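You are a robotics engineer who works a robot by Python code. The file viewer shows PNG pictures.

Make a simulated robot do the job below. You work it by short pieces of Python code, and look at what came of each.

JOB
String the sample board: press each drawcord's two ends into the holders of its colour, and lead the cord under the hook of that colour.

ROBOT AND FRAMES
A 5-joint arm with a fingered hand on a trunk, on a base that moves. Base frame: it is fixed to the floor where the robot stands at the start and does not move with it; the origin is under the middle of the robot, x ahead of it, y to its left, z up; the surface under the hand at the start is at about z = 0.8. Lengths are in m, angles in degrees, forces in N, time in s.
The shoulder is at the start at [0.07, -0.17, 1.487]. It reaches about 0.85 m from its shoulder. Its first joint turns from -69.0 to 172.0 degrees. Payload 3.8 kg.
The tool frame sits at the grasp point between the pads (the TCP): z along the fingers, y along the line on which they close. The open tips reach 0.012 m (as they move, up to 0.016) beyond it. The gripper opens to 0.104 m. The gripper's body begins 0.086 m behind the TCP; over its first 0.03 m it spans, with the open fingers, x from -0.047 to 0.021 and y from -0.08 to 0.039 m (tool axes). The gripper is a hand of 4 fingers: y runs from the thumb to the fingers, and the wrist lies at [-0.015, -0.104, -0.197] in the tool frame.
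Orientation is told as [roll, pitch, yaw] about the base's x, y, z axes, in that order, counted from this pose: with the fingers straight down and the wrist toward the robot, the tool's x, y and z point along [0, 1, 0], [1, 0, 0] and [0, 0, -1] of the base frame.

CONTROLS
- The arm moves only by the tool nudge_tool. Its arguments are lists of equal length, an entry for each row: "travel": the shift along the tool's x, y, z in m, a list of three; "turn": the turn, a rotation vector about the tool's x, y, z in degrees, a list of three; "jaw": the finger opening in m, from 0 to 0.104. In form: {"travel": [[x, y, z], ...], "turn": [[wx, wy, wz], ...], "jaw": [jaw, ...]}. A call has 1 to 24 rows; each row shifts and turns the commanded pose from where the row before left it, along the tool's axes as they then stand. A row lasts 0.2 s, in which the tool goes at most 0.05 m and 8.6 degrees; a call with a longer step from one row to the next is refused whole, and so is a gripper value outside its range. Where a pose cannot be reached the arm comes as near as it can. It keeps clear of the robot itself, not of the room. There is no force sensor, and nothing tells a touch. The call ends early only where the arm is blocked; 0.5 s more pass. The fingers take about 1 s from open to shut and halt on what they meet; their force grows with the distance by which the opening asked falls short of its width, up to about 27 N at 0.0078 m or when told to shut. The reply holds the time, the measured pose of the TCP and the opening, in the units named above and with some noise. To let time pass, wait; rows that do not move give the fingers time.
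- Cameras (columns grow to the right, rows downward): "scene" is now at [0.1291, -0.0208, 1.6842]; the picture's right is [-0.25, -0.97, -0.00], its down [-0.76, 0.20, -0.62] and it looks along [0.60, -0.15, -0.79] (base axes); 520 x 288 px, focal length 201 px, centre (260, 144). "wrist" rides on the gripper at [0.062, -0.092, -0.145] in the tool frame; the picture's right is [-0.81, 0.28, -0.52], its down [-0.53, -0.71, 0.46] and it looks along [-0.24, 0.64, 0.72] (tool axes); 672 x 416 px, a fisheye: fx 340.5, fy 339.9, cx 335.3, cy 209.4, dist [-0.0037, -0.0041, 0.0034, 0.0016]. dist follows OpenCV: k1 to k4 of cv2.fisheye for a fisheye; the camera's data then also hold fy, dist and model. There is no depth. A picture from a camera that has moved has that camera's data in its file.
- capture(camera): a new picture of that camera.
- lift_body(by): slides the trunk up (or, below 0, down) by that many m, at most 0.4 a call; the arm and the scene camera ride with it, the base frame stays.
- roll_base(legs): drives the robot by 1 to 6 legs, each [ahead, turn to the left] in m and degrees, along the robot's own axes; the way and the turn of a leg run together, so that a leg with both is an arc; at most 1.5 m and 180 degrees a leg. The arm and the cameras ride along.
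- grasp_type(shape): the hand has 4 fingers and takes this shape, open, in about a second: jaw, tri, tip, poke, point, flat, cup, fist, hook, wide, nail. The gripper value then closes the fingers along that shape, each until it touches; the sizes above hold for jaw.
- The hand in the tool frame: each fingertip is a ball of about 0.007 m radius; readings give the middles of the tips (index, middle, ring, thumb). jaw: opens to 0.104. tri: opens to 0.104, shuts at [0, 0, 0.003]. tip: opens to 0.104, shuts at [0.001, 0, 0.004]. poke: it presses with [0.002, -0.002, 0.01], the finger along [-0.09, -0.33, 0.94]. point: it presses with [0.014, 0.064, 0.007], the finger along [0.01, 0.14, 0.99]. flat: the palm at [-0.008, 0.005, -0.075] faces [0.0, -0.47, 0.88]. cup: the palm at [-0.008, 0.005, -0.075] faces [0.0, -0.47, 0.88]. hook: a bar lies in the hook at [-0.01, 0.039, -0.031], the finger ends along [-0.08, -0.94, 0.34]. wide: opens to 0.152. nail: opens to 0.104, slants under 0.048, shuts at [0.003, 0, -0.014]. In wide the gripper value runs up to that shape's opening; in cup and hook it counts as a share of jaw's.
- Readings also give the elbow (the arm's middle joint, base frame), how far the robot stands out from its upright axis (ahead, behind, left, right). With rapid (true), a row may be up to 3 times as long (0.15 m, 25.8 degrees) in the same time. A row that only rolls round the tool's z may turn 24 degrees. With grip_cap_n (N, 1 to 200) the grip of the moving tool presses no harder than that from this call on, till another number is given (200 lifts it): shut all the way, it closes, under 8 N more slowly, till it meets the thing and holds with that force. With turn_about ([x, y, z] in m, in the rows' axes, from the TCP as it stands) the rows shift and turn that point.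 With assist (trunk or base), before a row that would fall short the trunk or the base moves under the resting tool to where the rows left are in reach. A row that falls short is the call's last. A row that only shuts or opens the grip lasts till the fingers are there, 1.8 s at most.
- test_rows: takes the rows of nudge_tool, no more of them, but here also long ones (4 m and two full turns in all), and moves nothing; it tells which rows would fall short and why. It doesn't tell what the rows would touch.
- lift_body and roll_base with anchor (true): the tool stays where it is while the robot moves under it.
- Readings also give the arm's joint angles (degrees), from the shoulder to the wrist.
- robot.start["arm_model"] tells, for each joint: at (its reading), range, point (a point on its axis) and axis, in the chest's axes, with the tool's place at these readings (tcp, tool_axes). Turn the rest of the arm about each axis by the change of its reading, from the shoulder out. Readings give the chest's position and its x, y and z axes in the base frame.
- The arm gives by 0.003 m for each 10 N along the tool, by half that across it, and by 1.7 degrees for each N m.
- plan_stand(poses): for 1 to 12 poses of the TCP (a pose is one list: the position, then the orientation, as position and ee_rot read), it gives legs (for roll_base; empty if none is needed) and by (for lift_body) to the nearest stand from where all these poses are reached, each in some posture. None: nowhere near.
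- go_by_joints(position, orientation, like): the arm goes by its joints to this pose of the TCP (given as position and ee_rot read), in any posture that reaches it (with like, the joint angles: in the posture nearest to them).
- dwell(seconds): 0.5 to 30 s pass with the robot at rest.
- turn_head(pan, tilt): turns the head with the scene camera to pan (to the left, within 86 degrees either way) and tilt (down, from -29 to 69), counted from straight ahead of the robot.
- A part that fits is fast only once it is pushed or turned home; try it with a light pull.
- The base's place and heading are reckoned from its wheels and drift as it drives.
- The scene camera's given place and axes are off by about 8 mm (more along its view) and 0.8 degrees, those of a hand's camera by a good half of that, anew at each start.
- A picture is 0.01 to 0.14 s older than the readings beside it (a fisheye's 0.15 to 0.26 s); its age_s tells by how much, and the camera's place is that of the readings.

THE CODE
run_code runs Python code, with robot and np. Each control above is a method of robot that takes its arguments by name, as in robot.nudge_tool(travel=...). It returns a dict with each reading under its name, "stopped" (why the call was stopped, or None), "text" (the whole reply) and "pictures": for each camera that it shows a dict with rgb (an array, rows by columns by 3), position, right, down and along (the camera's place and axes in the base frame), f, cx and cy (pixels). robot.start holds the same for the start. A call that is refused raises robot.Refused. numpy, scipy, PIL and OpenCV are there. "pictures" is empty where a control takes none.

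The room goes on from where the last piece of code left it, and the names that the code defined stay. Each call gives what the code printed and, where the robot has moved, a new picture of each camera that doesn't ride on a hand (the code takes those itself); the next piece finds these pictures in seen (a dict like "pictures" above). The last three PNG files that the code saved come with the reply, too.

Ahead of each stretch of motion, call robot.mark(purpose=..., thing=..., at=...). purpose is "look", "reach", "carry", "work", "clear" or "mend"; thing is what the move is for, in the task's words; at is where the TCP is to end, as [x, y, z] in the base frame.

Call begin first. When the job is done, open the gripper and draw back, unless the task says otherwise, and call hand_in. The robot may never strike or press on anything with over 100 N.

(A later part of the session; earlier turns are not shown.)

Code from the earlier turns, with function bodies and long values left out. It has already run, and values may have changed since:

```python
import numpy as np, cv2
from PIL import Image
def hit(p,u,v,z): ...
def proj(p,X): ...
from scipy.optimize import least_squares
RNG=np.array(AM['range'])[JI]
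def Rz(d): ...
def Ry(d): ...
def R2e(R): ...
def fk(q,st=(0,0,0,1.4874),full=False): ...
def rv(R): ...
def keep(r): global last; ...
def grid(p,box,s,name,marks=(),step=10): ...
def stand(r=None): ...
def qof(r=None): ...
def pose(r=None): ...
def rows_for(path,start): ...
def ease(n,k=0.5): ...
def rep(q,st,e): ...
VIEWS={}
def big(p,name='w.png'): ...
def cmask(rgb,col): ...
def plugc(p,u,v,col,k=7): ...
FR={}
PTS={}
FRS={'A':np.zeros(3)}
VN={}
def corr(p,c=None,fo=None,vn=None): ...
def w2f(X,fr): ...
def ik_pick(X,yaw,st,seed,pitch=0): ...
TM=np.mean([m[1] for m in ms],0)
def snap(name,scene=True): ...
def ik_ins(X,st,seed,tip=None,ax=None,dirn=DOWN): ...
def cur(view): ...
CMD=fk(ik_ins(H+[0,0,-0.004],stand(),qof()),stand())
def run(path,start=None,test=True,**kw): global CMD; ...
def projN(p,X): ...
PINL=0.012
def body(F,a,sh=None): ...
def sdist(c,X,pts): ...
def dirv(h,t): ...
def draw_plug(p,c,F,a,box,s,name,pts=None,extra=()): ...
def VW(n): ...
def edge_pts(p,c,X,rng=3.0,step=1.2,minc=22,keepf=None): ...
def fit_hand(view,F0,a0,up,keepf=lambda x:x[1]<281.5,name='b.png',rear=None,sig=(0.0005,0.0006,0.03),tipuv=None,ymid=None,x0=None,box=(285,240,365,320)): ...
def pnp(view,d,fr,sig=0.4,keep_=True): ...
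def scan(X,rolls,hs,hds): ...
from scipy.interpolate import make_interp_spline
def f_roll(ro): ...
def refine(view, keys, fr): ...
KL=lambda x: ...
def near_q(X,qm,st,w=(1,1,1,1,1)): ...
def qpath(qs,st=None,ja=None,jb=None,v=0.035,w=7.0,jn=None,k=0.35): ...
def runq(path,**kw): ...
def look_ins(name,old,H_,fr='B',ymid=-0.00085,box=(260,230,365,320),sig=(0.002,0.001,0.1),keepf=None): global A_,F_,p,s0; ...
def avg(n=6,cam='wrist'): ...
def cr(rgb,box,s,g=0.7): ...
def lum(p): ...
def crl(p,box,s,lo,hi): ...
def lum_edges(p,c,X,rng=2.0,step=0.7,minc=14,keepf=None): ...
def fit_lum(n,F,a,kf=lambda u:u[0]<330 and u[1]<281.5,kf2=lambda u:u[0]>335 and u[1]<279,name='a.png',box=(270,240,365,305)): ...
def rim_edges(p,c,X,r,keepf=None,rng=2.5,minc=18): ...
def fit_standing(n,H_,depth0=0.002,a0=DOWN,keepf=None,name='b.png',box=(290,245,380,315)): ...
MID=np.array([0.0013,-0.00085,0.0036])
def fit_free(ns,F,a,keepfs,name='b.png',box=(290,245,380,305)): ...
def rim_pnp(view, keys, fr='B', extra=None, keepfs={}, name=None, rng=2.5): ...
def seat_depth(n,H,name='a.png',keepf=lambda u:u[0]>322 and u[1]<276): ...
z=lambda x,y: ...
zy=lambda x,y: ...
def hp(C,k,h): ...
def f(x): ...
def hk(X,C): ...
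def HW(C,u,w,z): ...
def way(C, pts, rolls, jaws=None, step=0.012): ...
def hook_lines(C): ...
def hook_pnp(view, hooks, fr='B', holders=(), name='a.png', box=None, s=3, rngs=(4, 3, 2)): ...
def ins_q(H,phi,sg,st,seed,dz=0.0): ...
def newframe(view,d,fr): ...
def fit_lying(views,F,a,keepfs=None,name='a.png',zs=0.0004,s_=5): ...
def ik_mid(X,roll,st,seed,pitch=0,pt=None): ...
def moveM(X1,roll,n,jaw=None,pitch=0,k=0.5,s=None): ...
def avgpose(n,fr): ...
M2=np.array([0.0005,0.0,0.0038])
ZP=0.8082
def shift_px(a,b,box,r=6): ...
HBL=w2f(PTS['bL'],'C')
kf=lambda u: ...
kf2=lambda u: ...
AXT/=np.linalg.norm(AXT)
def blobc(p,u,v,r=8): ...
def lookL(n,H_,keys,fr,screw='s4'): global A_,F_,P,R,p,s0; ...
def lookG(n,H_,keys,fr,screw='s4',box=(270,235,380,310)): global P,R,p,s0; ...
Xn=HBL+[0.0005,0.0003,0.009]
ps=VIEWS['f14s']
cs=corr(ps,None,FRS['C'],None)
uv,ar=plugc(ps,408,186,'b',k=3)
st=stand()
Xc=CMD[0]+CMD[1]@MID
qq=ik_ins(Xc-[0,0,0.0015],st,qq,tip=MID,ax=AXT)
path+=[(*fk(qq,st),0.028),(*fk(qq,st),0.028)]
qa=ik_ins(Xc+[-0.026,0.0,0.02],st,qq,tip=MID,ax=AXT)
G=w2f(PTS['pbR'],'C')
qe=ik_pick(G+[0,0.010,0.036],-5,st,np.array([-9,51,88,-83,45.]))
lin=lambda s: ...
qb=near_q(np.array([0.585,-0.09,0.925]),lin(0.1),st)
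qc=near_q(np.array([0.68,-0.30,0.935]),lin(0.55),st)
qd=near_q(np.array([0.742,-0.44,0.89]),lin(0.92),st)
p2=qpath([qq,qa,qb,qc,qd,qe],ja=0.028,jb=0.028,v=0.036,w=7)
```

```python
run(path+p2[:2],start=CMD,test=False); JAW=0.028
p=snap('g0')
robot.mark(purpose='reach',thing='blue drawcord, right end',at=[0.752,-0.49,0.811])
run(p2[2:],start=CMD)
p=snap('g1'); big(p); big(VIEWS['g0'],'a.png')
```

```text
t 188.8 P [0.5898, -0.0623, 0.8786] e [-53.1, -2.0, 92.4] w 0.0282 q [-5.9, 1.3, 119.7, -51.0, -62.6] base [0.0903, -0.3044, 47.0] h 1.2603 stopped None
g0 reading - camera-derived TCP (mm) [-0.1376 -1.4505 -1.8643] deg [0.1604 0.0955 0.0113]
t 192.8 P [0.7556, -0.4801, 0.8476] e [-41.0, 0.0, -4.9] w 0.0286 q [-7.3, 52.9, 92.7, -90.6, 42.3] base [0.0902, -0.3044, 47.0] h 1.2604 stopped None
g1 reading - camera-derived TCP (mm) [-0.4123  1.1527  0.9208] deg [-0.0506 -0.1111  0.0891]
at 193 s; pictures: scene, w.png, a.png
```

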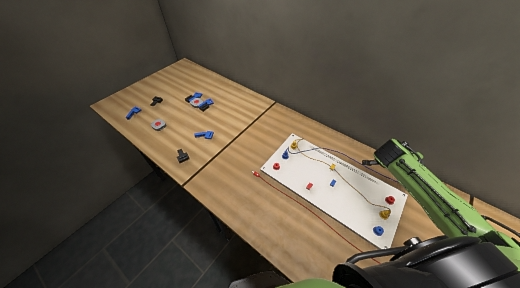

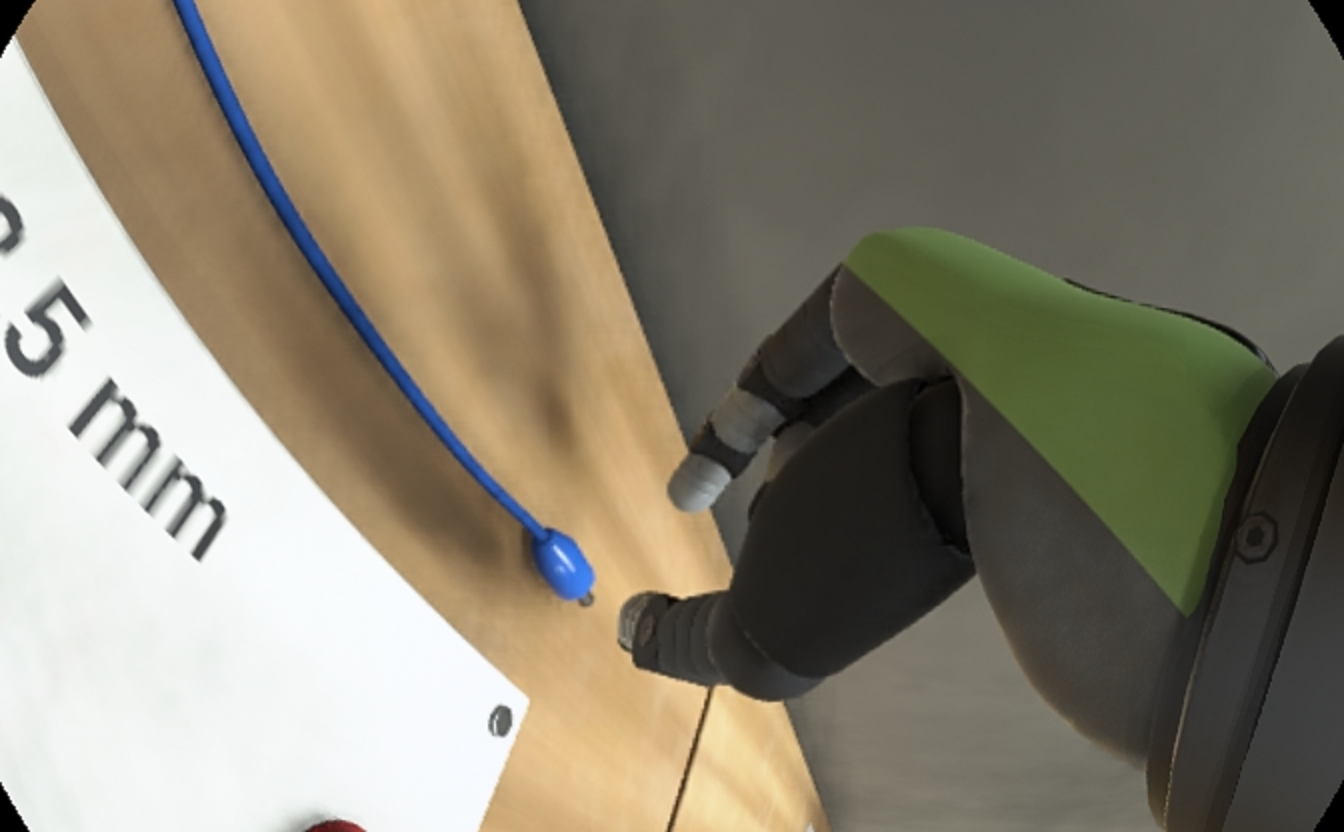

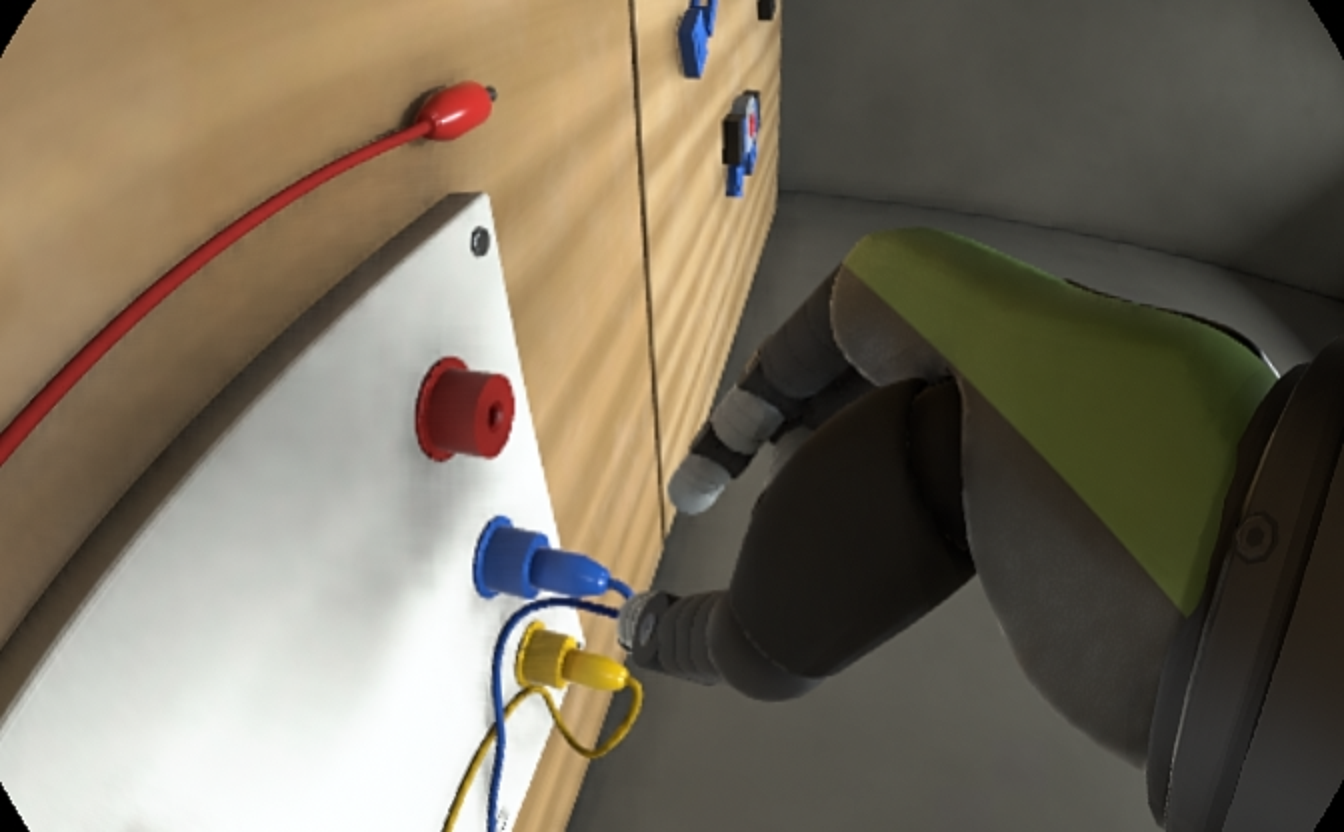

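```python
p=VIEWS['g1']; s0=avgpose('g1','C'); print('avg shift',VN['g1'][3:]*1e3,{k:proj(VW('g1'),PTS[k]).round(1) for k in ('s2','c2','pbR')},blobc(p,250,360,10))
pnp('g1',{'s2':blobc(p,250,360,10),'c2':(264.6,349.7)},'C'); s0=cur('g1'); P,R=s0
aR=dirv(np.radians(-95),0); FRt=PTS['pbR']+aR*0.0105; FRt[2]=ZP
FL,AL=fit_lying(['g1'],FRt,aR,s_=11)
print('heading of cord near plug',[hit(VW('g1'),*uv,0.805).round(4) for uv in [(270,267),(250,247),(225,222)]])
G=w2f(FL,'C')-AL*0.0105; print(G,(G-P-R@MID)*1e3)
```

```text
avg shift [-0.6106  0.7786  1.0445] {'s2': array([250.3, 359. ]), 'c2': array([264.7, 348.2]), 'pbR': array([280.9, 280.4])} (249.7432273262662, 360.22143698468784)
g1 pnp n 2 rms px 0.19 shift mm [ 0.3 -0.2  0.3]
front [ 0.7512 -0.5015  0.8081] heading -94.8 rms [np.float64(0.26)]
heading of cord near plug [array([ 0.7553, -0.4805,  0.805 ]), array([ 0.7538, -0.4576,  0.805 ]), array([ 0.7518, -0.4338,  0.805 ])]
[ 0.7524 -0.4921  0.8081] [ -2.9141  -9.4179 -35.3647]
at 193 s; pictures: a.png
```

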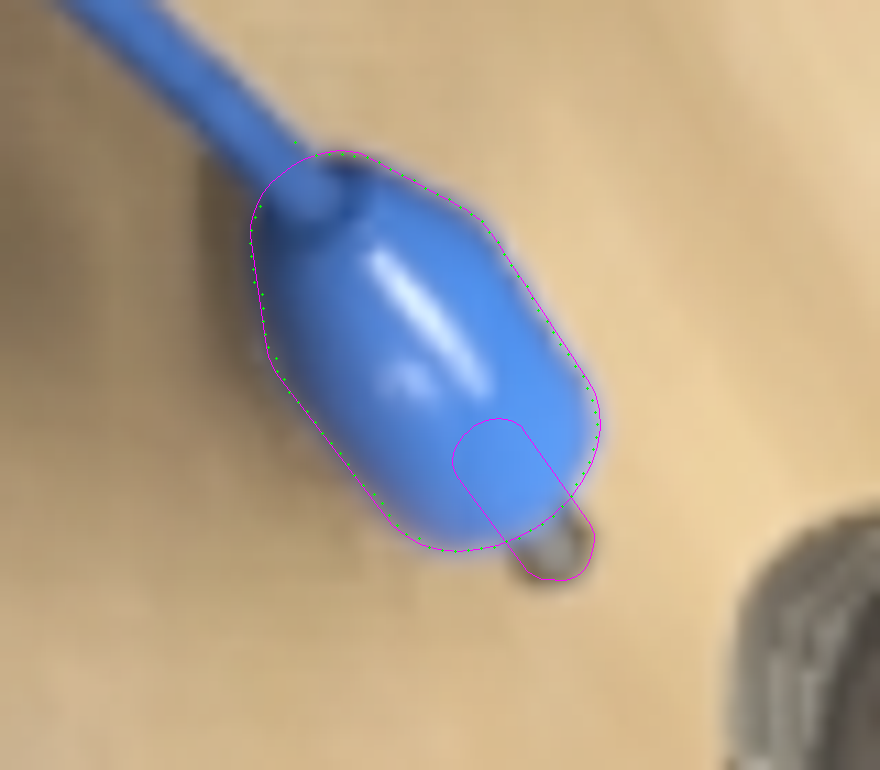

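```python
def ik_pk(X,yaw,pitch,st,seed,pt=None):
    pt=M2 if pt is None else pt; y=Rz(yaw)@Ry(pitch)@np.array([1,0,0.])
    def f(x):
        p_,Rr=fk(x,st); return np.r_[(p_+Rr@pt-X)*5,Rr[:,1]-y]
    r=least_squares(f,seed,bounds=(RNG[:,0],RNG[:,1]),x_scale=50); assert r.cost<1e-8,r.cost; return r.x
def moveY(X1,yaw,pitch,n,jaw=None,k=0.5,s=None):
    P_,R_=s or s0; st=stand(); q=qof(); X0=P_+R_@M2; e0=R2e(R_); out=[]
    for s_ in ease(n,k):
        q=ik_pk(X0+(X1-X0)*s_,e0[2]+(yaw-e0[2])*s_,e0[1]+(pitch-e0[1])*s_,st,q); out.append((*fk(q,st),JAW if jaw is None else jaw))
    print(rep(q,st,0)); return out
run(moveY(G+[0,0,0.008],-4.8,4,4,jaw=0.02),start=s0); JAW=0.02
p=snap('g2'); s0=avgpose('g2','C'); print('avg shift',VN['g2'][3:]*1e3); big(p)
c=VW('g2'); print({k:proj(c,PTS[k]).round(1) for k in ('s2','c2')},last['fingertips'][0],last['fingertips'][3])
F2,A2=fit_lying(['g2'],FL,AL,s_=11)
```

```text
q[ -6  50  87 -87  38] e[-42   4  -5] elbow[ 0.46 -0.54  1.04] wrist z 0.98 
t 194.0 P [0.7534, -0.4875, 0.8201] e [-41.5, 3.7, -5.0] w 0.019 q [-5.8, 50.3, 87.2, -87.5, 38.9] base [0.0902, -0.3044, 47.0] h 1.2604 stopped None
g2 reading - camera-derived TCP (mm) [-1.0795 -0.4881  0.0097] deg [ 0.0095 -0.0856 -0.0947]
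avg shift [-0.9434 -1.2245  0.2102]
{'s2': array([287.1, 361.4]), 'c2': array([301.4, 349. ])} [0.0006, 0.0165, 0.0035] [0.0003, -0.0164, 0.0035]
front [ 0.7523 -0.502   0.8063] heading -93.3 rms [np.float64(0.48)]
at 194 s; pictures: scene, w.png, a.png
```

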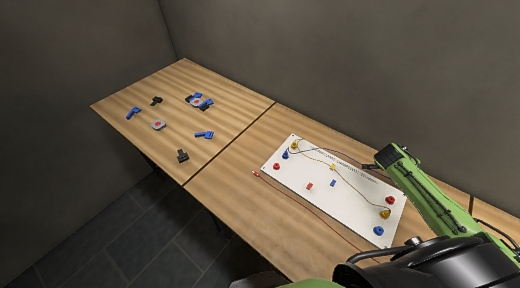

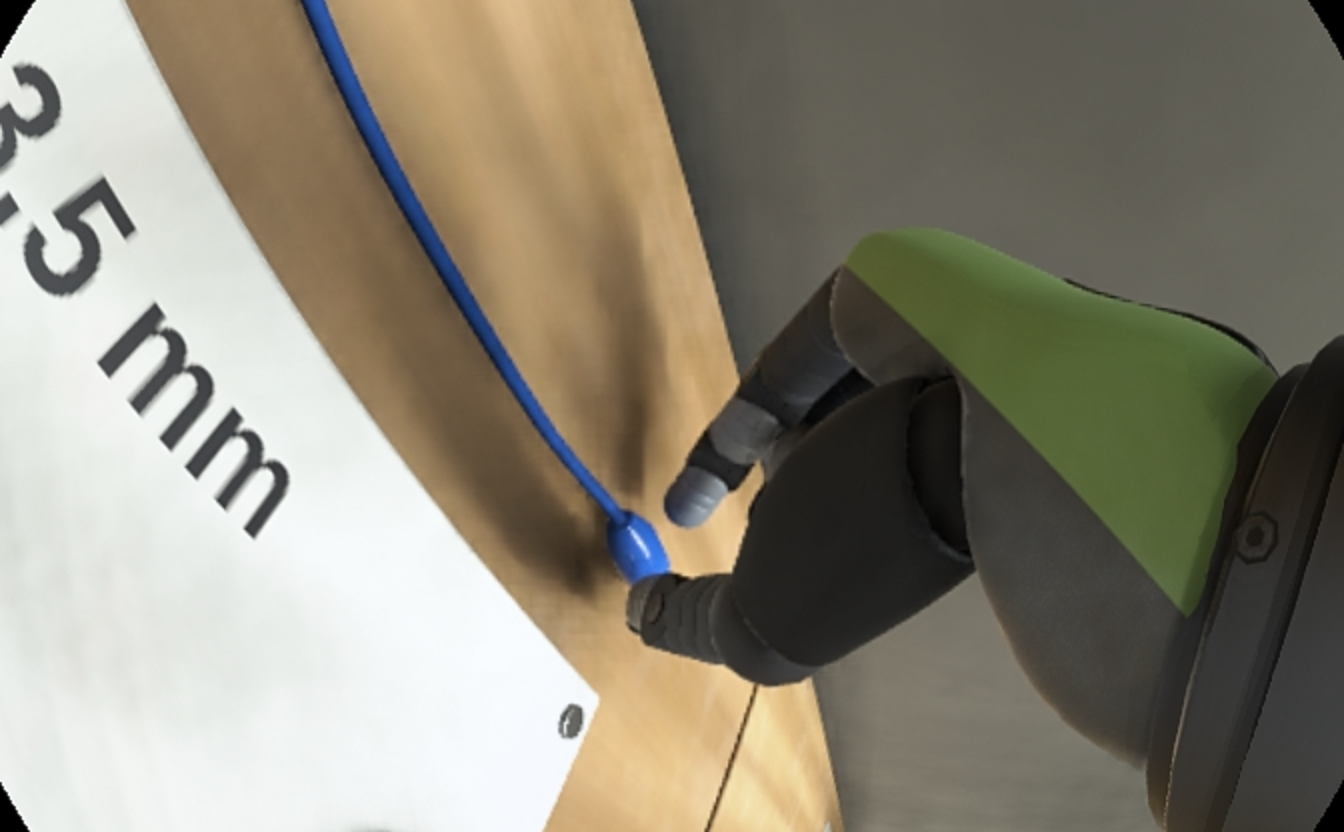

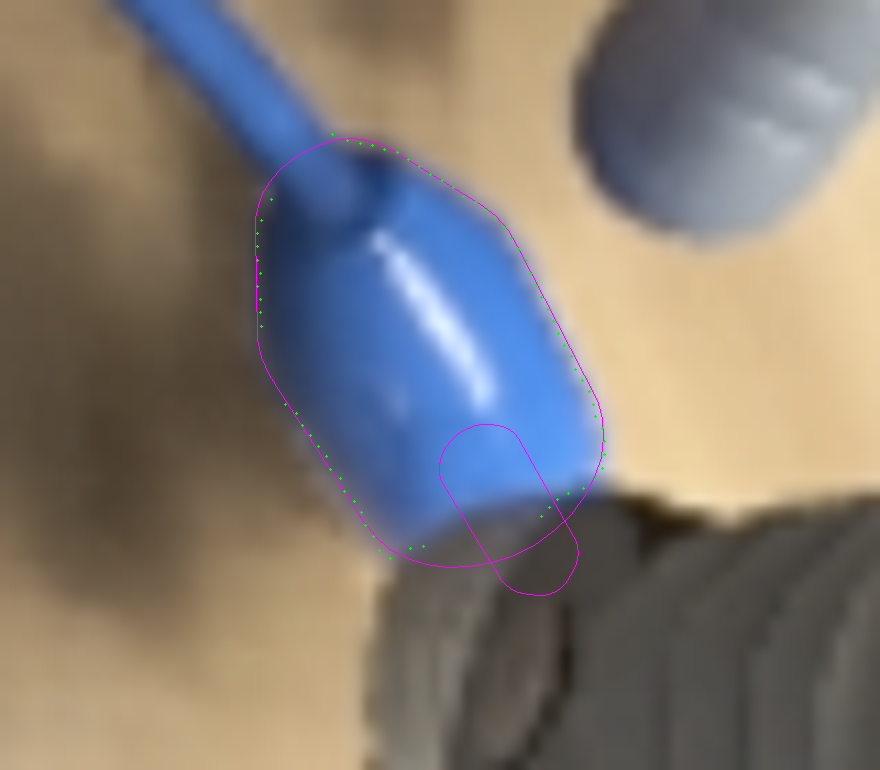

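```python
def joint_plug(views,F,a,pts,keepfs,name='a.png'):
    # plug on the table + each view's pose noise (about its averaged pose), with board points
    base={n:VN[n].copy() for n in views}; x=np.r_[F[:2],np.arctan2(a[1],a[0]),np.concatenate([base[n] for n in views])]
    cam=lambda x,i:corr(VIEWS[views[i]],None,FRS[FR[views[i]]],x[3+6*i:9+6*i]); B=lambda x:body(np.r_[x[:2],ZP],dirv(x[2],0))
    for rng in (3,2,2):
        obs=[edge_pts(VIEWS[n],cam(x,i),B(x),rng,keepf=keepfs.get(n)) for i,n in enumerate(views)]
        def f(x):
            r=[]
            for i,n in enumerate(views):
                c=cam(x,i); d=x[3+6*i:9+6*i]-base[n]; r+=[sdist(c,B(x),obs[i])*0.8,d[:3]/0.0015,d[3:]/0.0007]
                if n in pts: r.append(((projN(c,np.array([PTS[k] for k in pts[n]]))-np.array(list(pts[n].values())))/0.6).ravel())
            return np.concatenate(r)
        x=least_squares(f,x,x_scale=[1e-3,1e-3,.03]+[1e-3]*6*len(views),loss='soft_l1',f_scale=1.0).x
    F,a=np.r_[x[:2],ZP],dirv(x[2],0)
    for i,n in enumerate(views): VN[n]=x[3+6*i:9+6*i]
    print('front',F.round(4),np.degrees(x[2]).round(1),[(np.std(sdist(cam(x,i),B(x),obs[i])).round(2),((VN[n]-base[n])[3:]*1e3).round(1)) for i,n in enumerate(views)])
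    if name:
        ims=[]
        for i,n in enumerate(views):
            u,v=proj(VW(n),F-a*0.008).astype(int); ims.append(np.array(draw_plug(VIEWS[n],VW(n),F,a,(u-30,v-32,u+30,v+32),7,None,obs[i])))
        Image.fromarray(np.hstack(ims)).save(name)
    return F,a
PT2={'g1':{'s2':blobc(VIEWS['g1'],250,360,10),'c2':(264.6,349.7)},'g2':{'s2':blobc(p,285,360,10),'c2':(299.8,349.3)}}
KF2={'g2':lambda u:u[1]<284 or (u[0]<316 and u[1]<289)}
FL,AL=joint_plug(['g1','g2'],FL,AL,PT2,KF2)
s0=cur('g2'); P,R=s0; G=w2f(FL,'C')-AL*0.0105; print('G-M2',(G-P-R@M2)*1e3)
yawR=np.degrees(np.arctan2(AL[1],AL[0]))+90
run(moveY(G+[0,0,-0.0005],yawR,4,4,jaw=0.015,k=0.7),start=s0,test=False); JAW=0.015
p=snap('g3'); s0=avgpose('g3','C'); t=np.array(last['fingertips']); print(t[[0,3]]*1e3,last['chest axes'][2])
print('cmd',CMD[0],'read',pose()[0],'cam',p['P'],'fk',fk(qof(),stand())[0]); grid(p,(275,235,375,375),7,'b.png')
```

```text
front [ 0.7511 -0.5011  0.8082] -94.8 [(np.float64(0.25), array([-0. ,  0.2,  0.1])), (np.float64(0.24), array([ 0. , -0.1,  0.9]))]
G-M2 [-0.8145 -1.3561 -9.9233]
q[ -6  50  86 -86  39] e[-41   4  -5] elbow[ 0.45 -0.54  1.04] wrist z 0.98 
t 195.2 P [0.7522, -0.4903, 0.8111] e [-41.0, 4.1, -4.9] w 0.0171 q [-6.0, 49.7, 86.0, -86.0, 39.1] base [0.0903, -0.3044, 47.0] h 1.2592 stopped None
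g3 reading - camera-derived TCP (mm) [ 0.2432  0.425  -1.2763] deg [0.0106 0.1724 0.0468]
[[  1.   12.4   2.5]
 [  0.4 -12.4   1.5]] [-0.0003, -0.0001, 1.0]
cmd [ 0.7528 -0.4897  0.8109] read [ 0.7522 -0.4903  0.8111] cam [ 0.752  -0.4907  0.8124] fk [ 0.7529 -0.4904  0.8112]
at 195 s; pictures: scene, a.png, b.png
```

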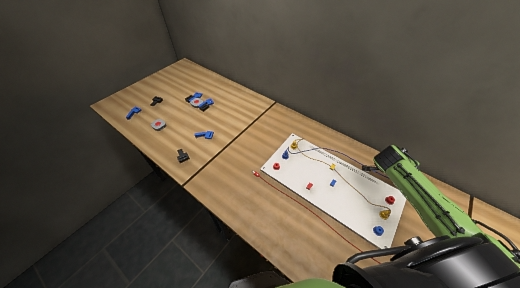

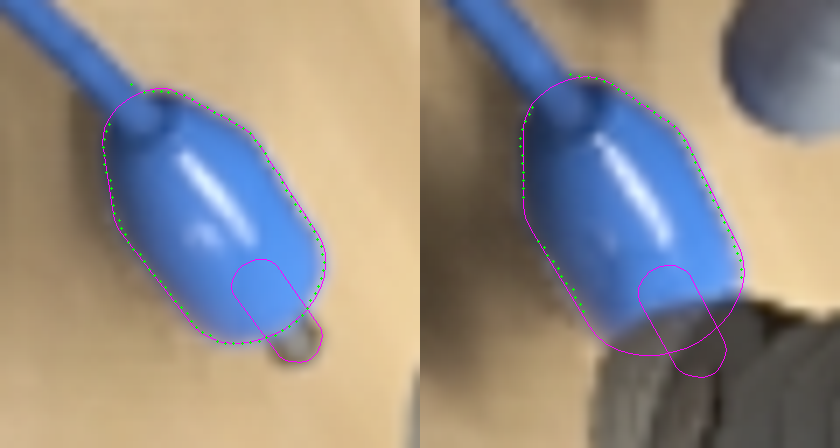

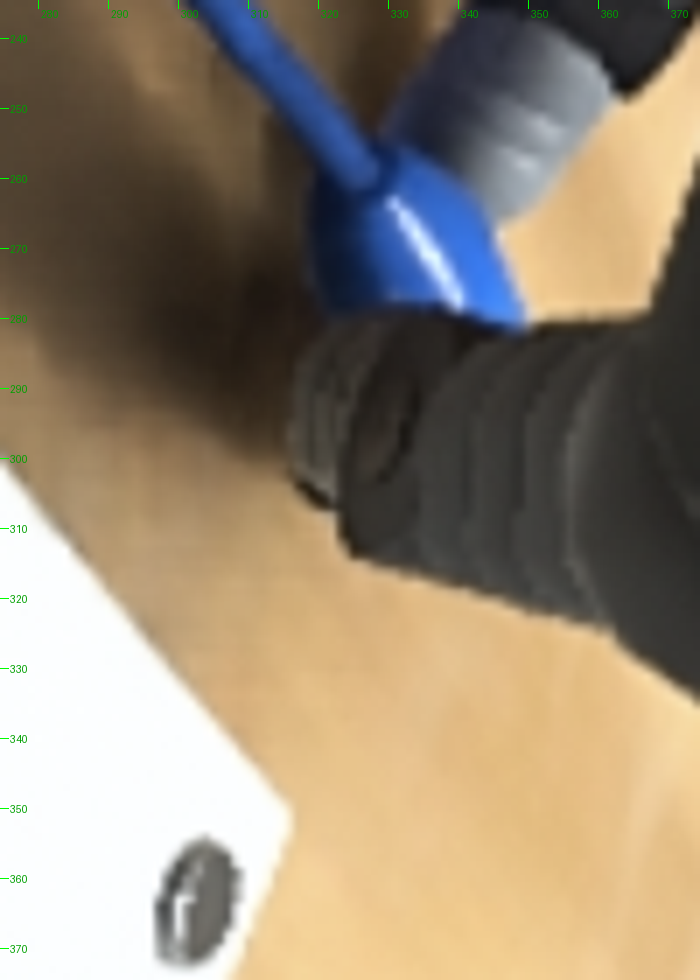

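```python
PT2['g3']={'s2':blobc(p,302.7,363.3,11),'c2':(316.5,351)}; KF2['g3']=lambda u:u[1]<276.5
FL,AL=joint_plug(['g1','g2','g3'],FL,AL,PT2,KF2,name=None); s0=cur('g3'); P,R=s0
F0=R.T@(w2f(FL,'C')-P); a0=R.T@AL; UP=R.T@[0,0,1.]; print('before closing: plug grip pt in tool',(F0-a0*0.0105)*1e3,a0,'tip heights',[round(((P+R@x)[2]-0.8014)*1e3,1) for x in t[[0,3]]])
path=moveY(CMD[0]+CMD[1]@M2+[0,0,-0.0006],yawR,4,1,s=CMD); Pq,Rq,_=path[0]
run([(Pq,Rq,0.0)]*3,start=CMD,test=False,grip_cap_n=10); JAW=0.0
p=snap('g4'); t=np.array(last['fingertips']); print(t[[0,3]]*1e3,last['chest axes'][2]); mid=(t[0]+t[3])/2
print('screw',shift_px('g3','g4',(290,345,320,378)),'plug',shift_px('g3','g4',(314,250,345,274)))
KR=lambda u:u[1]<274.5
FT,AXT=fit_hand('g4',F0,a0,UP,keepf=KR,sig=(0.0005,0.0006,0.03),box=(300,235,370,305)); TIP=FT+AXT*PINL
print('pinch along',(mid-FT)@AXT*1e3,'plug up',(FT+AXT*((mid-FT)@AXT)-mid)@UP*1e3,'y',(FT+AXT*((mid-FT)@AXT)-mid)[1]*1e3)
```

```text
front [ 0.751  -0.5012  0.8082] -94.9 [(np.float64(0.26), array([-0.1,  0. ,  0. ])), (np.float64(0.24), array([-0.1,  0. ,  0. ])), (np.float64(0.17), array([0.2, 0.3, 0.3]))]
before closing: plug grip pt in tool [ 0.9081 -0.0657  3.9497] [-0.7547  0.001   0.656 ] tip heights [np.float64(7.0), np.float64(9.8)]
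q[ -6  50  86 -86  39] e[-41   4  -5] elbow[ 0.45 -0.54  1.04] wrist z 0.98 
t 196.0 P [0.7523, -0.4901, 0.8114] e [-40.9, 3.9, -4.7] w 0.0139 q [-6.0, 49.7, 86.1, -85.9, 39.2] base [0.0903, -0.3044, 47.0] h 1.2592 stopped None
g4 reading - camera-derived TCP (mm) [ 0.2396  0.3565 -1.244 ] deg [0.089  0.0239 0.1916]
[[  0.8  11.5   2.9]
 [  0.2 -11.    1.8]] [-0.0004, 0.0001, 1.0]
screw (array([-0.125, -0.125]), 0.992) plug (array([-0.125,  0.   ]), 0.996)
g4 d(mm) [-0.  -0.3 -0. ] deg [-1.6  0.1] bias 0.0 centre [ 0.2 -0.4  4.6] axis [-0.7542 -0.0272  0.6561] tip [-16.   -0.9  18.7] rms 0.12
pinch along -11.25397143997462 plug up -1.4626783815557602 y -0.5655804450265884
at 196 s; pictures: scene, b.png
```

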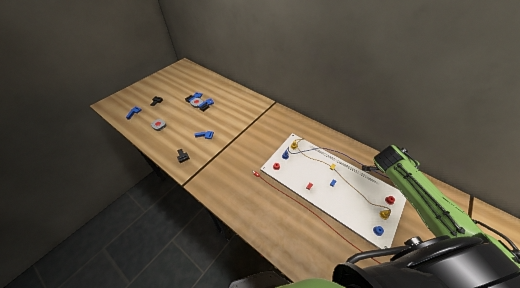

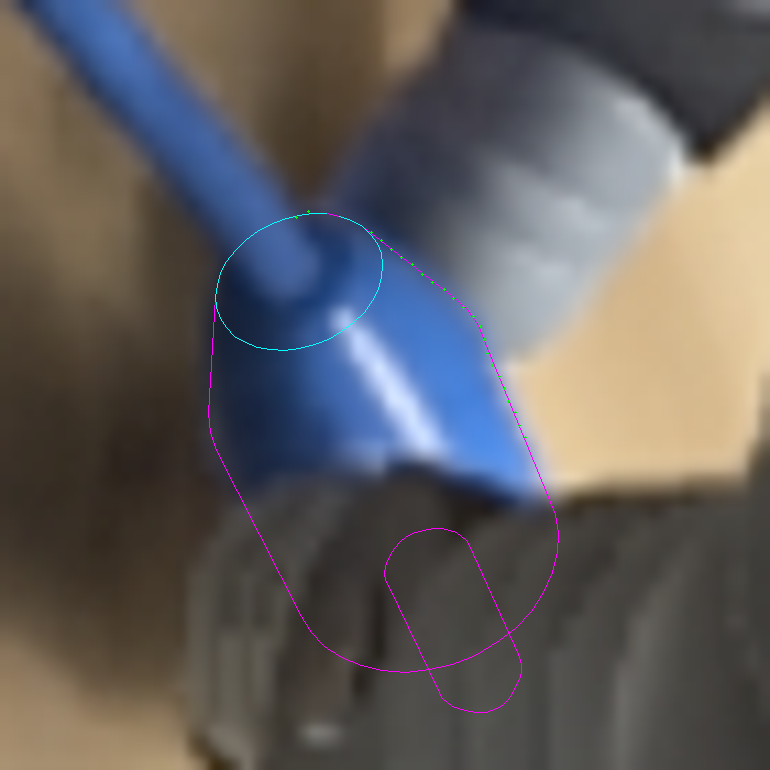

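```python
FT,AXT=F0.copy(),a0.copy(); TIP=FT+AXT*PINL; REAR=FT-AXT*0.023
bx,by,hd,h=stand(); HBR=w2f(PTS['bR'],'C'); LT=HBL+[0,0,0.0235]
for h1 in (1.38,1.40,1.42):
    st=(bx,by,hd,h1); qe=ik_ins(HBR+[0,0,0.03],st,np.array([-44,43,68,39,98.])); qs_=ik_ins(HBR+[0,0,-0.015],st,qe); print(h1,rep(qe,st,0),'|',rep(qs_,st,0))
h1=1.41; st=(bx,by,hd,h1); qa=qof(); qe=ik_ins(HBR+[0,0,0.03],st,np.array([-44,43,68,39,98.]))
lin=lambda s:qa+(qe-qa)*s
W=[((0.725,-0.515,1.03),0.15),((0.62,-0.515,1.06),0.45),((0.505,-0.50,1.03),0.75),((0.488,-0.465,0.945),0.95)]
qs=[qa]+[near_q(np.array(X),lin(s),st) for X,s in W]+[qe]
for q in qs: print(rep(q,st,0))
path=qpath(qs,st=st,v=0.03,w=6.5)
for x in path: rear=x[0]+x[1]@REAR; print(x[0].round(3),R2e(x[1]).round(0),'pin',(x[1]@AXT).round(2),'span',np.linalg.norm(rear-LT).round(3),'cam',(x[0]+x[1]@TM).round(2))
```

```text
1.38 q[-53  58  76  44  99] e[49  0 32] elbow[ 0.38 -0.66  1.25] wrist z 1.00  | q[-47  47  72  39  98] e[49  0 20] elbow[ 0.34 -0.65  1.2 ] wrist z 0.96 
1.4 q[-51  53  75  41  99] e[49  0 26] elbow[ 0.36 -0.65  1.25] wrist z 1.00  | q[-45  43  69  38  97] e[49  0 15] elbow[ 0.33 -0.64  1.2 ] wrist z 0.96 
1.42 q[-48  48  73  39  98] e[49  0 21] elbow[ 0.35 -0.65  1.25] wrist z 1.00  | q[-42  39  65  37  96] e[49  0 11] elbow[ 0.31 -0.63  1.2 ] wrist z 0.96 
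q[ -6  50  86 -86  39] e[-41   4  -5] elbow[ 0.45 -0.54  1.19] wrist z 1.13 
q[-20  61 103 -96  43] e[-52   1   1] elbow[ 0.46 -0.59  1.24] wrist z 1.16 
q[ -45   73  129 -106   53] e[-60   7  14] elbow[ 0.46 -0.63  1.32] wrist z 1.18 
q[-61  72  64  86  96] e[61 -6 59] elbow[ 0.44 -0.65  1.33] wrist z 1.10 
q[-60  63  75  57 100] e[54  3 42] elbow[ 0.4  -0.66  1.31] wrist z 1.05 
q[-49  51  74  40  99] e[49  0 24] elbow[ 0.35 -0.65  1.25] wrist z 1.00 
[ 0.752 -0.498  0.98 ] [-43.   3.  -4.] pin [-0.07 -1.    0.04] span 0.466 cam [ 0.67 -0.35  1.05]
[ 0.747 -0.506  1.   ] [-46.   1.  -3.] pin [-0.04 -1.    0.09] span 0.477 cam [ 0.66 -0.35  1.06]
[ 0.736 -0.512  1.019] [-50.   1.  -1.] pin [-0.01 -0.99  0.15] span 0.486 cam [ 0.65 -0.36  1.07]
[ 0.717 -0.516  1.036] [-53.   1.   2.] pin [ 0.03 -0.98  0.21] span 0.492 cam [ 0.62 -0.37  1.07]
[ 0.694 -0.518  1.048] [-56.   1.   4.] pin [ 0.08 -0.96  0.26] span 0.494 cam [ 0.59 -0.37  1.08]
[ 0.667 -0.518  1.056] [-59.   3.   7.] pin [ 0.13 -0.94  0.31] span 0.495 cam [ 0.56 -0.37  1.08]
[ 0.639 -0.518  1.062] [-61.   5.  10.] pin [ 0.2  -0.92  0.34] span 0.495 cam [ 0.52 -0.38  1.09]
[ 0.613 -0.513  1.057] [-60.   8.  16.] pin [ 0.3  -0.9   0.32] span 0.489 cam [ 0.49 -0.39  1.09]
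[ 0.599 -0.504  1.041] [-56.  11.  21.] pin [ 0.4  -0.88  0.26] span 0.475 cam [ 0.46 -0.39  1.09]
[ 0.59  -0.494  1.02 ] [-51.  13.  26.] pin [ 0.47 -0.86  0.17] span 0.459 cam [ 0.45 -0.39  1.08]
[ 0.584 -0.483  0.996] [-45.  14.  31.] pin [ 0.53 -0.84  0.06] span 0.441 cam [ 0.44 -0.4   1.08]
[ 0.579 -0.471  0.973] [-38.  15.  36.] pin [ 0.57 -0.82 -0.05] span 0.425 cam [ 0.44 -0.4   1.07]
[ 0.575 -0.46   0.951] [-31.  15.  40.] pin [ 0.6  -0.78 -0.17] span 0.409 cam [ 0.44 -0.4   1.06]
[ 0.572 -0.449  0.932] [-23.  14.  44.] pin [ 0.61 -0.74 -0.29] span 0.396 cam [ 0.45 -0.41  1.06]
[ 0.57  -0.44   0.917] [-16.  13.  47.] pin [ 0.6  -0.68 -0.41] span 0.385 cam [ 0.45 -0.42  1.06]
[ 0.569 -0.432  0.907] [-9. 12. 51.] pin [ 0.59 -0.62 -0.52] span 0.377 cam [ 0.46 -0.43  1.06]
[ 0.568 -0.426  0.901] [-1. 10. 54.] pin [ 0.56 -0.54 -0.63] span 0.371 cam [ 0.48 -0.44  1.06]
[ 0.567 -0.423  0.902] [ 6.  8. 56.] pin [ 0.52 -0.46 -0.72] span 0.369 cam [ 0.49 -0.46  1.06]
[ 0.567 -0.423  0.908] [13.  5. 59.] pin [ 0.47 -0.37 -0.8 ] span 0.371 cam [ 0.5  -0.47  1.07]
[ 0.565 -0.426  0.92 ] [20.  3. 61.] pin [ 0.41 -0.28 -0.87] span 0.377 cam [ 0.51 -0.49  1.08]
[ 0.561 -0.432  0.936] [27.  0. 63.] pin [ 0.34 -0.18 -0.92] span 0.388 cam [ 0.53 -0.52  1.09]
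[ 0.556 -0.441  0.955] [33. -2. 64.] pin [ 0.26 -0.09 -0.96] span 0.403 cam [ 0.54 -0.54  1.11]
[ 0.549 -0.453  0.978] [40. -4. 65.] pin [ 0.17 -0.   -0.99] span 0.424 cam [ 0.55 -0.57  1.12]
[ 0.54  -0.468  1.003] [47. -6. 65.] pin [ 0.08  0.08 -0.99] span 0.448 cam [ 0.55 -0.59  1.14]
[ 0.529 -0.485  1.026] [54. -8. 65.] pin [-0.01  0.16 -0.99] span 0.475 cam [ 0.55 -0.62  1.15]
[ 0.514 -0.5    1.038] [60. -8. 62.] pin [-0.1   0.2  -0.97] span 0.496 cam [ 0.55 -0.64  1.15]
[ 0.499 -0.496  1.018] [61. -5. 56.] pin [-0.13  0.18 -0.97] span 0.489 cam [ 0.52 -0.63  1.13]
[ 0.492 -0.485  0.992] [60. -1. 52.] pin [-0.13  0.13 -0.98] span 0.471 cam [ 0.51 -0.62  1.12]
[ 0.487 -0.475  0.968] [57.  1. 47.] pin [-0.12  0.08 -0.99] span 0.455 cam [ 0.49 -0.6   1.1 ]
[ 0.488 -0.465  0.946] [55.  3. 42.] pin [-0.1   0.04 -0.99] span 0.44 cam [ 0.48 -0.58  1.09]
[ 0.493 -0.457  0.927] [52.  3. 37.] pin [-0.08  0.01 -1.  ] span 0.426 cam [ 0.47 -0.57  1.07]
[ 0.503 -0.45   0.911] [50.  3. 32.] pin [-0.06 -0.   -1.  ] span 0.413 cam [ 0.47 -0.56  1.06]
[ 0.516 -0.442  0.897] [49.  2. 28.] pin [-0.03 -0.01 -1.  ] span 0.4 cam [ 0.47 -0.54  1.04]
[ 0.53  -0.435  0.885] [49.  0. 24.] pin [ 0.  0. -1.] span 0.388 cam [ 0.47 -0.53  1.03]
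at 196 s; pictures: none, as the robot has not moved
```

```python
from scipy.interpolate import PchipInterpolator
def wpath(qa,qe,Xs,st,sched=None,v=0.03,w=6.5,k=0.35,ja=None,jb=None,N=80):
    # TCP on a smooth curve through Xs; wrist joints follow a schedule; arm joints solved
    ja=JAW if ja is None else ja; jb=ja if jb is None else jb
    X=np.array([fk(qa,st)[0]]+list(Xs)+[fk(qe,st)[0]]); d=np.r_[0,np.cumsum(np.linalg.norm(np.diff(X,axis=0),axis=1)**0.7)]; d/=d[-1]
    sp=make_interp_spline(d,X,k=min(2,len(X)-1))
    if sched is None: Wj=lambda s:qa[3:]+(qe[3:]-qa[3:])*s
    else: Wj=PchipInterpolator(d,np.array([qa[3:]]+list(sched)+[qe[3:]]))
    S=np.linspace(0,1,N); Q=[]; q=qa.copy(); worst=0
    for s in S:
        w5=Wj(s); r=least_squares(lambda x:(fk(np.r_[x,w5],st)[0]-sp(s))*1000,np.clip(q[:3],RNG[:3,0]+1,RNG[:3,1]-1),bounds=(RNG[:3,0],RNG[:3,1])); q=np.r_[r.x,w5]; Q.append(q); worst=max(worst,np.abs(r.fun).max())
    Q=np.array(Q); D=[fk(q,st) for q in Q]
    c=lambda a,b:max(np.linalg.norm(b[0]-a[0])/v,np.degrees(np.linalg.norm(rv(b[1]@a[1].T)))/w)
    L=np.r_[0,np.cumsum([c(a,b) for a,b in zip(D,D[1:])])]; n=max(3,int(np.ceil(L[-1])))
    qs=[np.array([np.interp(s*L[-1],L,Q[:,j]) for j in range(5)]) for s in ease(n,k)]
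    print('rows',n,'worst mm',round(worst,1),'q min',Q.min(0).round(),'max',Q.max(0).round())
    return [(*fk(q,st),ja+(jb-ja)*min(1,(i+1)/n*1.5)) for i,q in enumerate(qs)],qs
Xs=[(0.72,-0.515,1.01),(0.62,-0.525,1.03),(0.51,-0.51,1.01),(0.487,-0.468,0.94)]
path,qs=wpath(qa,qe,Xs,st,sched=[(-78,46),(-35,65),(20,88),(40,97)])
for x,q in zip(path,qs): rear=x[0]+x[1]@REAR; print(x[0].round(3),q.round(),R2e(x[1]).round(0),'pin',(x[1]@AXT).round(2),'span',np.linalg.norm(rear-LT).round(3),'cam',(x[0]+x[1]@TM).round(2))
```

```text
rows 31 worst mm 135.2 q min [-66.  50.  74. -86.  39.] max [ -6.  95. 114.  40.  99.]
[ 0.75  -0.496  0.974] [-11.  52.  91. -85.  40.] [-43.   3.  -1.] pin [-0.02 -1.    0.03] span 0.461 cam [ 0.66 -0.35  1.04]
[ 0.745 -0.501  0.984] [-16.  55.  95. -84.  41.] [-45.   2.   3.] pin [ 0.06 -1.    0.07] span 0.467 cam [ 0.65 -0.36  1.05]
[ 0.739 -0.506  0.992] [-21.  59.  99. -83.  42.] [-47.   2.   8.] pin [ 0.14 -0.99  0.1 ] span 0.472 cam [ 0.63 -0.37  1.05]
[ 0.733 -0.509  0.999] [-26.  62. 103. -81.  44.] [-49.   3.  13.] pin [ 0.22 -0.96  0.14] span 0.477 cam [ 0.61 -0.38  1.05]
[ 0.727 -0.513  1.005] [-32.  66. 106. -80.  45.] [-51.   4.  18.] pin [ 0.31 -0.93  0.18] span 0.48 cam [ 0.6  -0.39  1.05]
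[ 0.72  -0.515  1.01 ] [-38.  71. 109. -78.  46.] [-54.   6.  22.] pin [ 0.4  -0.89  0.22] span 0.483 cam [ 0.58 -0.41  1.06]
[ 0.714 -0.517  1.013] [-43.  75. 111. -76.  47.] [-56.  10.  27.] pin [ 0.48 -0.84  0.26] span 0.485 cam [ 0.57 -0.42  1.06]
[ 0.71  -0.518  1.016] [-49.  80. 112. -75.  48.] [-58.  13.  32.] pin [ 0.56 -0.77  0.29] span 0.486 cam [ 0.55 -0.43  1.06]
[ 0.708 -0.52   1.018] [-54.  85. 113. -74.  48.] [-61.  17.  36.] pin [ 0.64 -0.7   0.33] span 0.489 cam [ 0.55 -0.44  1.06]
[ 0.705 -0.519  1.017] [-60.  90. 114. -73.  49.] [-63.  22.  40.] pin [ 0.71 -0.62  0.35] span 0.489 cam [ 0.54 -0.45  1.06]
[ 0.702 -0.518  1.008] [-64.  95. 113. -70.  50.] [-63.  26.  45.] pin [ 0.77 -0.54  0.33] span 0.486 cam [ 0.54 -0.46  1.06]
[ 0.695 -0.515  0.982] [-66.  95. 111. -61.  54.] [-55.  25.  49.] pin [ 0.8  -0.57  0.21] span 0.474 cam [ 0.53 -0.46  1.05]
[ 0.687 -0.51   0.961] [-66.  94. 109. -53.  58.] [-47.  24.  51.] pin [ 0.8  -0.6   0.09] span 0.463 cam [ 0.53 -0.46  1.05]
[ 0.676 -0.505  0.942] [-66.  92. 106. -45.  61.] [-39.  22.  52.] pin [ 0.78 -0.62 -0.03] span 0.452 cam [ 0.53 -0.47  1.04]
[ 0.662 -0.499  0.926] [-66.  91. 105. -37.  64.] [-32.  20.  53.] pin [ 0.76 -0.63 -0.15] span 0.442 cam [ 0.53 -0.47  1.04]
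[ 0.647 -0.493  0.914] [-66.  89. 103. -29.  67.] [-24.  18.  54.] pin [ 0.72 -0.64 -0.28] span 0.433 cam [ 0.52 -0.47  1.04]
[ 0.632 -0.486  0.904] [-66.  88. 101. -22.  71.] [-17.  16.  54.] pin [ 0.67 -0.63 -0.39] span 0.425 cam [ 0.52 -0.47  1.05]
[ 0.616 -0.48   0.897] [-66.  86.  99. -14.  74.] [-10.  14.  54.] pin [ 0.61 -0.61 -0.5 ] span 0.419 cam [ 0.51 -0.48  1.05]
[ 0.599 -0.475  0.893] [-66.  84.  97.  -6.  77.] [-2. 13. 53.] pin [ 0.54 -0.58 -0.61] span 0.414 cam [ 0.51 -0.48  1.05]
[ 0.583 -0.47   0.892] [-66.  82.  95.   1.  80.] [ 5. 12. 53.] pin [ 0.47 -0.54 -0.7 ] span 0.411 cam [ 0.51 -0.49  1.06]
[ 0.566 -0.466  0.893] [-66.  81.  93.   8.  83.] [12. 11. 52.] pin [ 0.39 -0.49 -0.78] span 0.409 cam [ 0.5  -0.49  1.06]
[ 0.549 -0.462  0.897] [-66.  79.  91.  15.  86.] [18. 10. 51.] pin [ 0.3  -0.44 -0.85] span 0.409 cam [ 0.5  -0.5   1.07]
[ 0.532 -0.459  0.902] [-66.  77.  90.  22.  89.] [25. 10. 50.] pin [ 0.21 -0.38 -0.9 ] span 0.411 cam [ 0.49 -0.51  1.07]
[ 0.516 -0.458  0.908] [-66.  75.  88.  28.  91.] [31.  9. 48.] pin [ 0.13 -0.32 -0.94] span 0.415 cam [ 0.49 -0.52  1.08]
[ 0.502 -0.459  0.917] [-66.  73.  86.  35.  94.] [37.  9. 47.] pin [ 0.04 -0.25 -0.97] span 0.422 cam [ 0.48 -0.53  1.08]
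[ 0.491 -0.46   0.926] [-66.  71.  84.  40.  97.] [43. 10. 46.] pin [-0.04 -0.19 -0.98] span 0.428 cam [ 0.48 -0.54  1.09]
[ 0.495 -0.455  0.919] [-63.  66.  83.  40.  98.] [44.  7. 41.] pin [-0.04 -0.15 -0.99] span 0.421 cam [ 0.48 -0.55  1.08]
[ 0.5   -0.451  0.911] [-60.  62.  81.  40.  98.] [46.  5. 36.] pin [-0.04 -0.1  -0.99] span 0.414 cam [ 0.47 -0.55  1.07]
[ 0.507 -0.446  0.903] [-56.  57.  79.  40.  98.] [47.  3. 32.] pin [-0.03 -0.06 -1.  ] span 0.406 cam [ 0.47 -0.54  1.05]
[ 0.517 -0.44   0.894] [-53.  54.  77.  40.  99.] [48.  2. 27.] pin [-0.02 -0.03 -1.  ] span 0.397 cam [ 0.47 -0.54  1.04]
[ 0.53  -0.435  0.885] [-49.  51.  74.  40.  99.] [49.  0. 24.] pin [ 0.  0. -1.] span 0.388 cam [ 0.47 -0.53  1.03]
at 196 s; pictures: none, as the robot has not moved
```

```python
def arm3(X,w5,st,seed=(-30,50,95)):
    best=None
    for sd in (seed,(-50,70,100),(0,30,90)):
        r=least_squares(lambda x:(fk(np.r_[x,w5],st)[0]-X)*1000,sd,bounds=([-62,-5,5],[160,100,134]))
        if best is None or r.cost<best.cost: best=r
        if r.cost<1e-4: break
    return np.r_[best.x,w5],best.cost
def zmax(xy,w5,st):
    zz=None
    for z in np.arange(0.86,1.16,0.02):
        q,c_=arm3(np.r_[xy,z],np.array(w5,float),st)
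        if c_<1e-3: zz=z
        elif zz: break
    return zz and round(zz,2)
for hd_ in (47,37,27):
  for h_ in (1.41,1.485):
    st=(bx,by,hd_,h_)
    print(hd_,h_,{xy:[zmax(xy,w,st) for w in [(-95,45),(-45,60),(0,75),(40,97),(80,97)]] for xy in [(0.62,-0.52),(0.55,-0.5),(0.49,-0.47)]})
```

```text
47 1.41 {(0.62, -0.52): [np.float64(1.04), np.float64(0.9), np.float64(0.86), np.float64(0.92), np.float64(1.04)], (0.55, -0.5): [np.float64(1.0), np.float64(0.88), None, np.float64(0.9), np.float64(1.02)], (0.49, -0.47): [np.float64(0.96), np.float64(0.88), None, np.float64(0.9), np.float64(1.02)]}
47 1.485 {(0.62, -0.52): [np.float64(1.12), np.float64(0.98), np.float64(0.94), np.float64(1.0), np.float64(1.1)], (0.55, -0.5): [np.float64(1.06), np.float64(0.96), np.float64(0.92), np.float64(0.98), np.float64(1.1)], (0.49, -0.47): [np.float64(1.02), np.float64(0.94), np.float64(0.92), np.float64(0.98), np.float64(1.1)]}
37 1.41 {(0.62, -0.52): [np.float64(1.06), np.float64(0.94), np.float64(0.92), np.float64(0.96), np.float64(1.08)], (0.55, -0.5): [np.float64(1.0), np.float64(0.94), np.float64(0.9), np.float64(0.96), np.float64(1.06)], (0.49, -0.47): [np.float64(0.96), np.float64(0.92), np.float64(0.88), np.float64(0.94), np.float64(1.08)]}
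37 1.485 {(0.62, -0.52): [np.float64(1.14), np.float64(1.02), np.float64(0.98), np.float64(1.04), np.float64(1.14)], (0.55, -0.5): [np.float64(1.08), np.float64(1.0), np.float64(0.98), np.float64(1.02), np.float64(1.14)], (0.49, -0.47): [np.float64(1.02), np.float64(1.0), np.float64(0.96), np.float64(1.02), np.float64(1.14)]}
27 1.41 {(0.62, -0.52): [np.float64(1.08), np.float64(1.0), np.float64(0.96), np.float64(1.02), np.float64(1.14)], (0.55, -0.5): [np.float64(1.0), np.float64(0.98), np.float64(0.94), np.float64(1.0), np.float64(1.14)], (0.49, -0.47): [np.float64(0.96), np.float64(0.96), np.float64(0.94), np.float64(1.0), np.float64(1.14)]}
27 1.485 {(0.62, -0.52): [np.float64(1.14), np.float64(1.08), np.float64(1.04), np.float64(1.1), np.float64(1.14)], (0.55, -0.5): [np.float64(1.08), np.float64(1.06), np.float64(1.02), np.float64(1.08), np.float64(1.14)], (0.49, -0.47): [np.float64(1.04), np.float64(1.04), np.float64(1.02), np.float64(1.08), np.float64(1.14)]}
at 196 s; pictures: none, as the robot has not moved
```

```python
h1=1.48; st=(bx,by,hd,h1); qa=qof()
qe=ik_ins(HBR+[0,0,0.03],st,np.array([-40,38,60,36,96.])); qs_=ik_ins(HBR+[0,0,-0.018],st,qe); print(rep(qe,st,0),'|',rep(qs_,st,0))
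Xs=[(0.66,-0.50,1.05),(0.555,-0.487,1.03),(0.497,-0.468,0.975),(0.49,-0.452,0.912)]
path,qs=wpath(qa,qe,Xs,st,sched=[(-92,42),(-95,48),(-75,58),(-5,82)])
for x,q in zip(path,qs): rear=x[0]+x[1]@REAR; print(x[0].round(3),q.round(),R2e(x[1]).round(0),'pin',(x[1]@AXT).round(2),'span',np.linalg.norm(rear-LT).round(3),'cam',(x[0]+x[1]@TM).round(2))
```

```text
q[-39  37  62  37  96] e[49  0  8] elbow[ 0.31 -0.62  1.25] wrist z 1.00  | q[-30  30  47  41  93] e[49  0  1] elbow[ 0.3  -0.57  1.21] wrist z 0.95 
rows 23 worst mm 0.0 q min [-61.  37.  62. -95.  39.] max [ -6.  58. 126.  37.  96.]
[ 0.735 -0.493  1.038] [-11.  52.  92. -87.  40.] [-43.   4.  -1.] pin [-0.02 -1.    0.04] span 0.476 cam [ 0.65 -0.35  1.11]
[ 0.713 -0.497  1.044] [-17.  53.  99. -89.  40.] [-46.   5.   2.] pin [ 0.05 -1.    0.08] span 0.476 cam [ 0.62 -0.35  1.11]
[ 0.689 -0.499  1.048] [-23.  55. 105. -91.  41.] [-48.   7.   6.] pin [ 0.11 -0.99  0.12] span 0.476 cam [ 0.59 -0.36  1.11]
[ 0.662 -0.5    1.05 ] [-28.  57. 111. -92.  42.] [-49.   9.   9.] pin [ 0.17 -0.98  0.13] span 0.475 cam [ 0.56 -0.36  1.11]
[ 0.633 -0.499  1.049] [-33.  57. 116. -93.  43.] [-49.  11.  11.] pin [ 0.22 -0.97  0.13] span 0.472 cam [ 0.52 -0.37  1.11]
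[ 0.603 -0.496  1.045] [-37.  57. 120. -94.  45.] [-47.  13.  13.] pin [ 0.24 -0.96  0.11] span 0.468 cam [ 0.49 -0.37  1.12]
[ 0.573 -0.491  1.038] [-39.  55. 124. -95.  47.] [-45.  14.  13.] pin [ 0.23 -0.97  0.06] span 0.463 cam [ 0.47 -0.36  1.12]
[ 0.544 -0.484  1.024] [-41.  52. 126. -94.  49.] [-41.  15.  11.] pin [ 0.19 -0.98 -0.01] span 0.456 cam [ 0.45 -0.36  1.11]
[ 0.518 -0.477  1.004] [-45.  50. 126. -88.  52.] [-34.  16.  13.] pin [ 0.2  -0.97 -0.11] span 0.448 cam [ 0.42 -0.36  1.11]
[ 0.5   -0.47   0.981] [-49.  49. 125. -78.  57.] [-27.  15.  16.] pin [ 0.21 -0.95 -0.24] span 0.439 cam [ 0.41 -0.37  1.1 ]
[ 0.492 -0.465  0.962] [-53.  51. 123. -66.  62.] [-20.  14.  19.] pin [ 0.22 -0.91 -0.35] span 0.433 cam [ 0.4  -0.38  1.1 ]
[ 0.489 -0.462  0.95 ] [-57.  54. 120. -53.  66.] [-13.  13.  24.] pin [ 0.26 -0.85 -0.46] span 0.429 cam [ 0.4 -0.4  1.1]
[ 0.487 -0.459  0.939] [-60.  57. 115. -40.  71.] [-5. 13. 28.] pin [ 0.27 -0.78 -0.57] span 0.426 cam [ 0.4  -0.42  1.09]
[ 0.487 -0.457  0.929] [-61.  57. 110. -28.  75.] [ 2. 11. 29.] pin [ 0.24 -0.7  -0.67] span 0.422 cam [ 0.4  -0.44  1.09]
[ 0.487 -0.455  0.921] [-61.  56. 105. -17.  78.] [ 9. 10. 28.] pin [ 0.19 -0.63 -0.75] span 0.419 cam [ 0.41 -0.45  1.09]
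[ 0.489 -0.453  0.914] [-59.  54. 100.  -8.  81.] [15.  8. 26.] pin [ 0.14 -0.55 -0.82] span 0.416 cam [ 0.42 -0.46  1.08]
[ 0.492 -0.45   0.908] [-57.  51.  95.  -0.  84.] [21.  7. 24.] pin [ 0.1  -0.47 -0.88] span 0.412 cam [ 0.42 -0.47  1.08]
[ 0.496 -0.448  0.902] [-55.  48.  89.   7.  86.] [26.  5. 21.] pin [ 0.06 -0.39 -0.92] span 0.408 cam [ 0.43 -0.48  1.07]
[ 0.501 -0.446  0.897] [-52.  45.  84.  14.  88.] [31.  4. 18.] pin [ 0.03 -0.31 -0.95] span 0.404 cam [ 0.43 -0.49  1.06]
[ 0.506 -0.443  0.893] [-49.  43.  78.  20.  90.] [36.  3. 15.] pin [ 0.01 -0.22 -0.97] span 0.4 cam [ 0.43 -0.5   1.05]
[ 0.513 -0.44   0.89 ] [-46.  41.  73.  26.  92.] [41.  2. 13.] pin [ 0.   -0.14 -0.99] span 0.396 cam [ 0.44 -0.51  1.04]
[ 0.521 -0.438  0.887] [-42.  39.  67.  32.  94.] [45.  1. 10.] pin [-0.   -0.07 -1.  ] span 0.392 cam [ 0.44 -0.51  1.03]
[ 0.529 -0.435  0.885] [-39.  37.  62.  37.  96.] [49.  0.  8.] pin [ 0. -0. -1.] span 0.388 cam [ 0.45 -0.52  1.03]
at 196 s; pictures: none, as the robot has not moved
```

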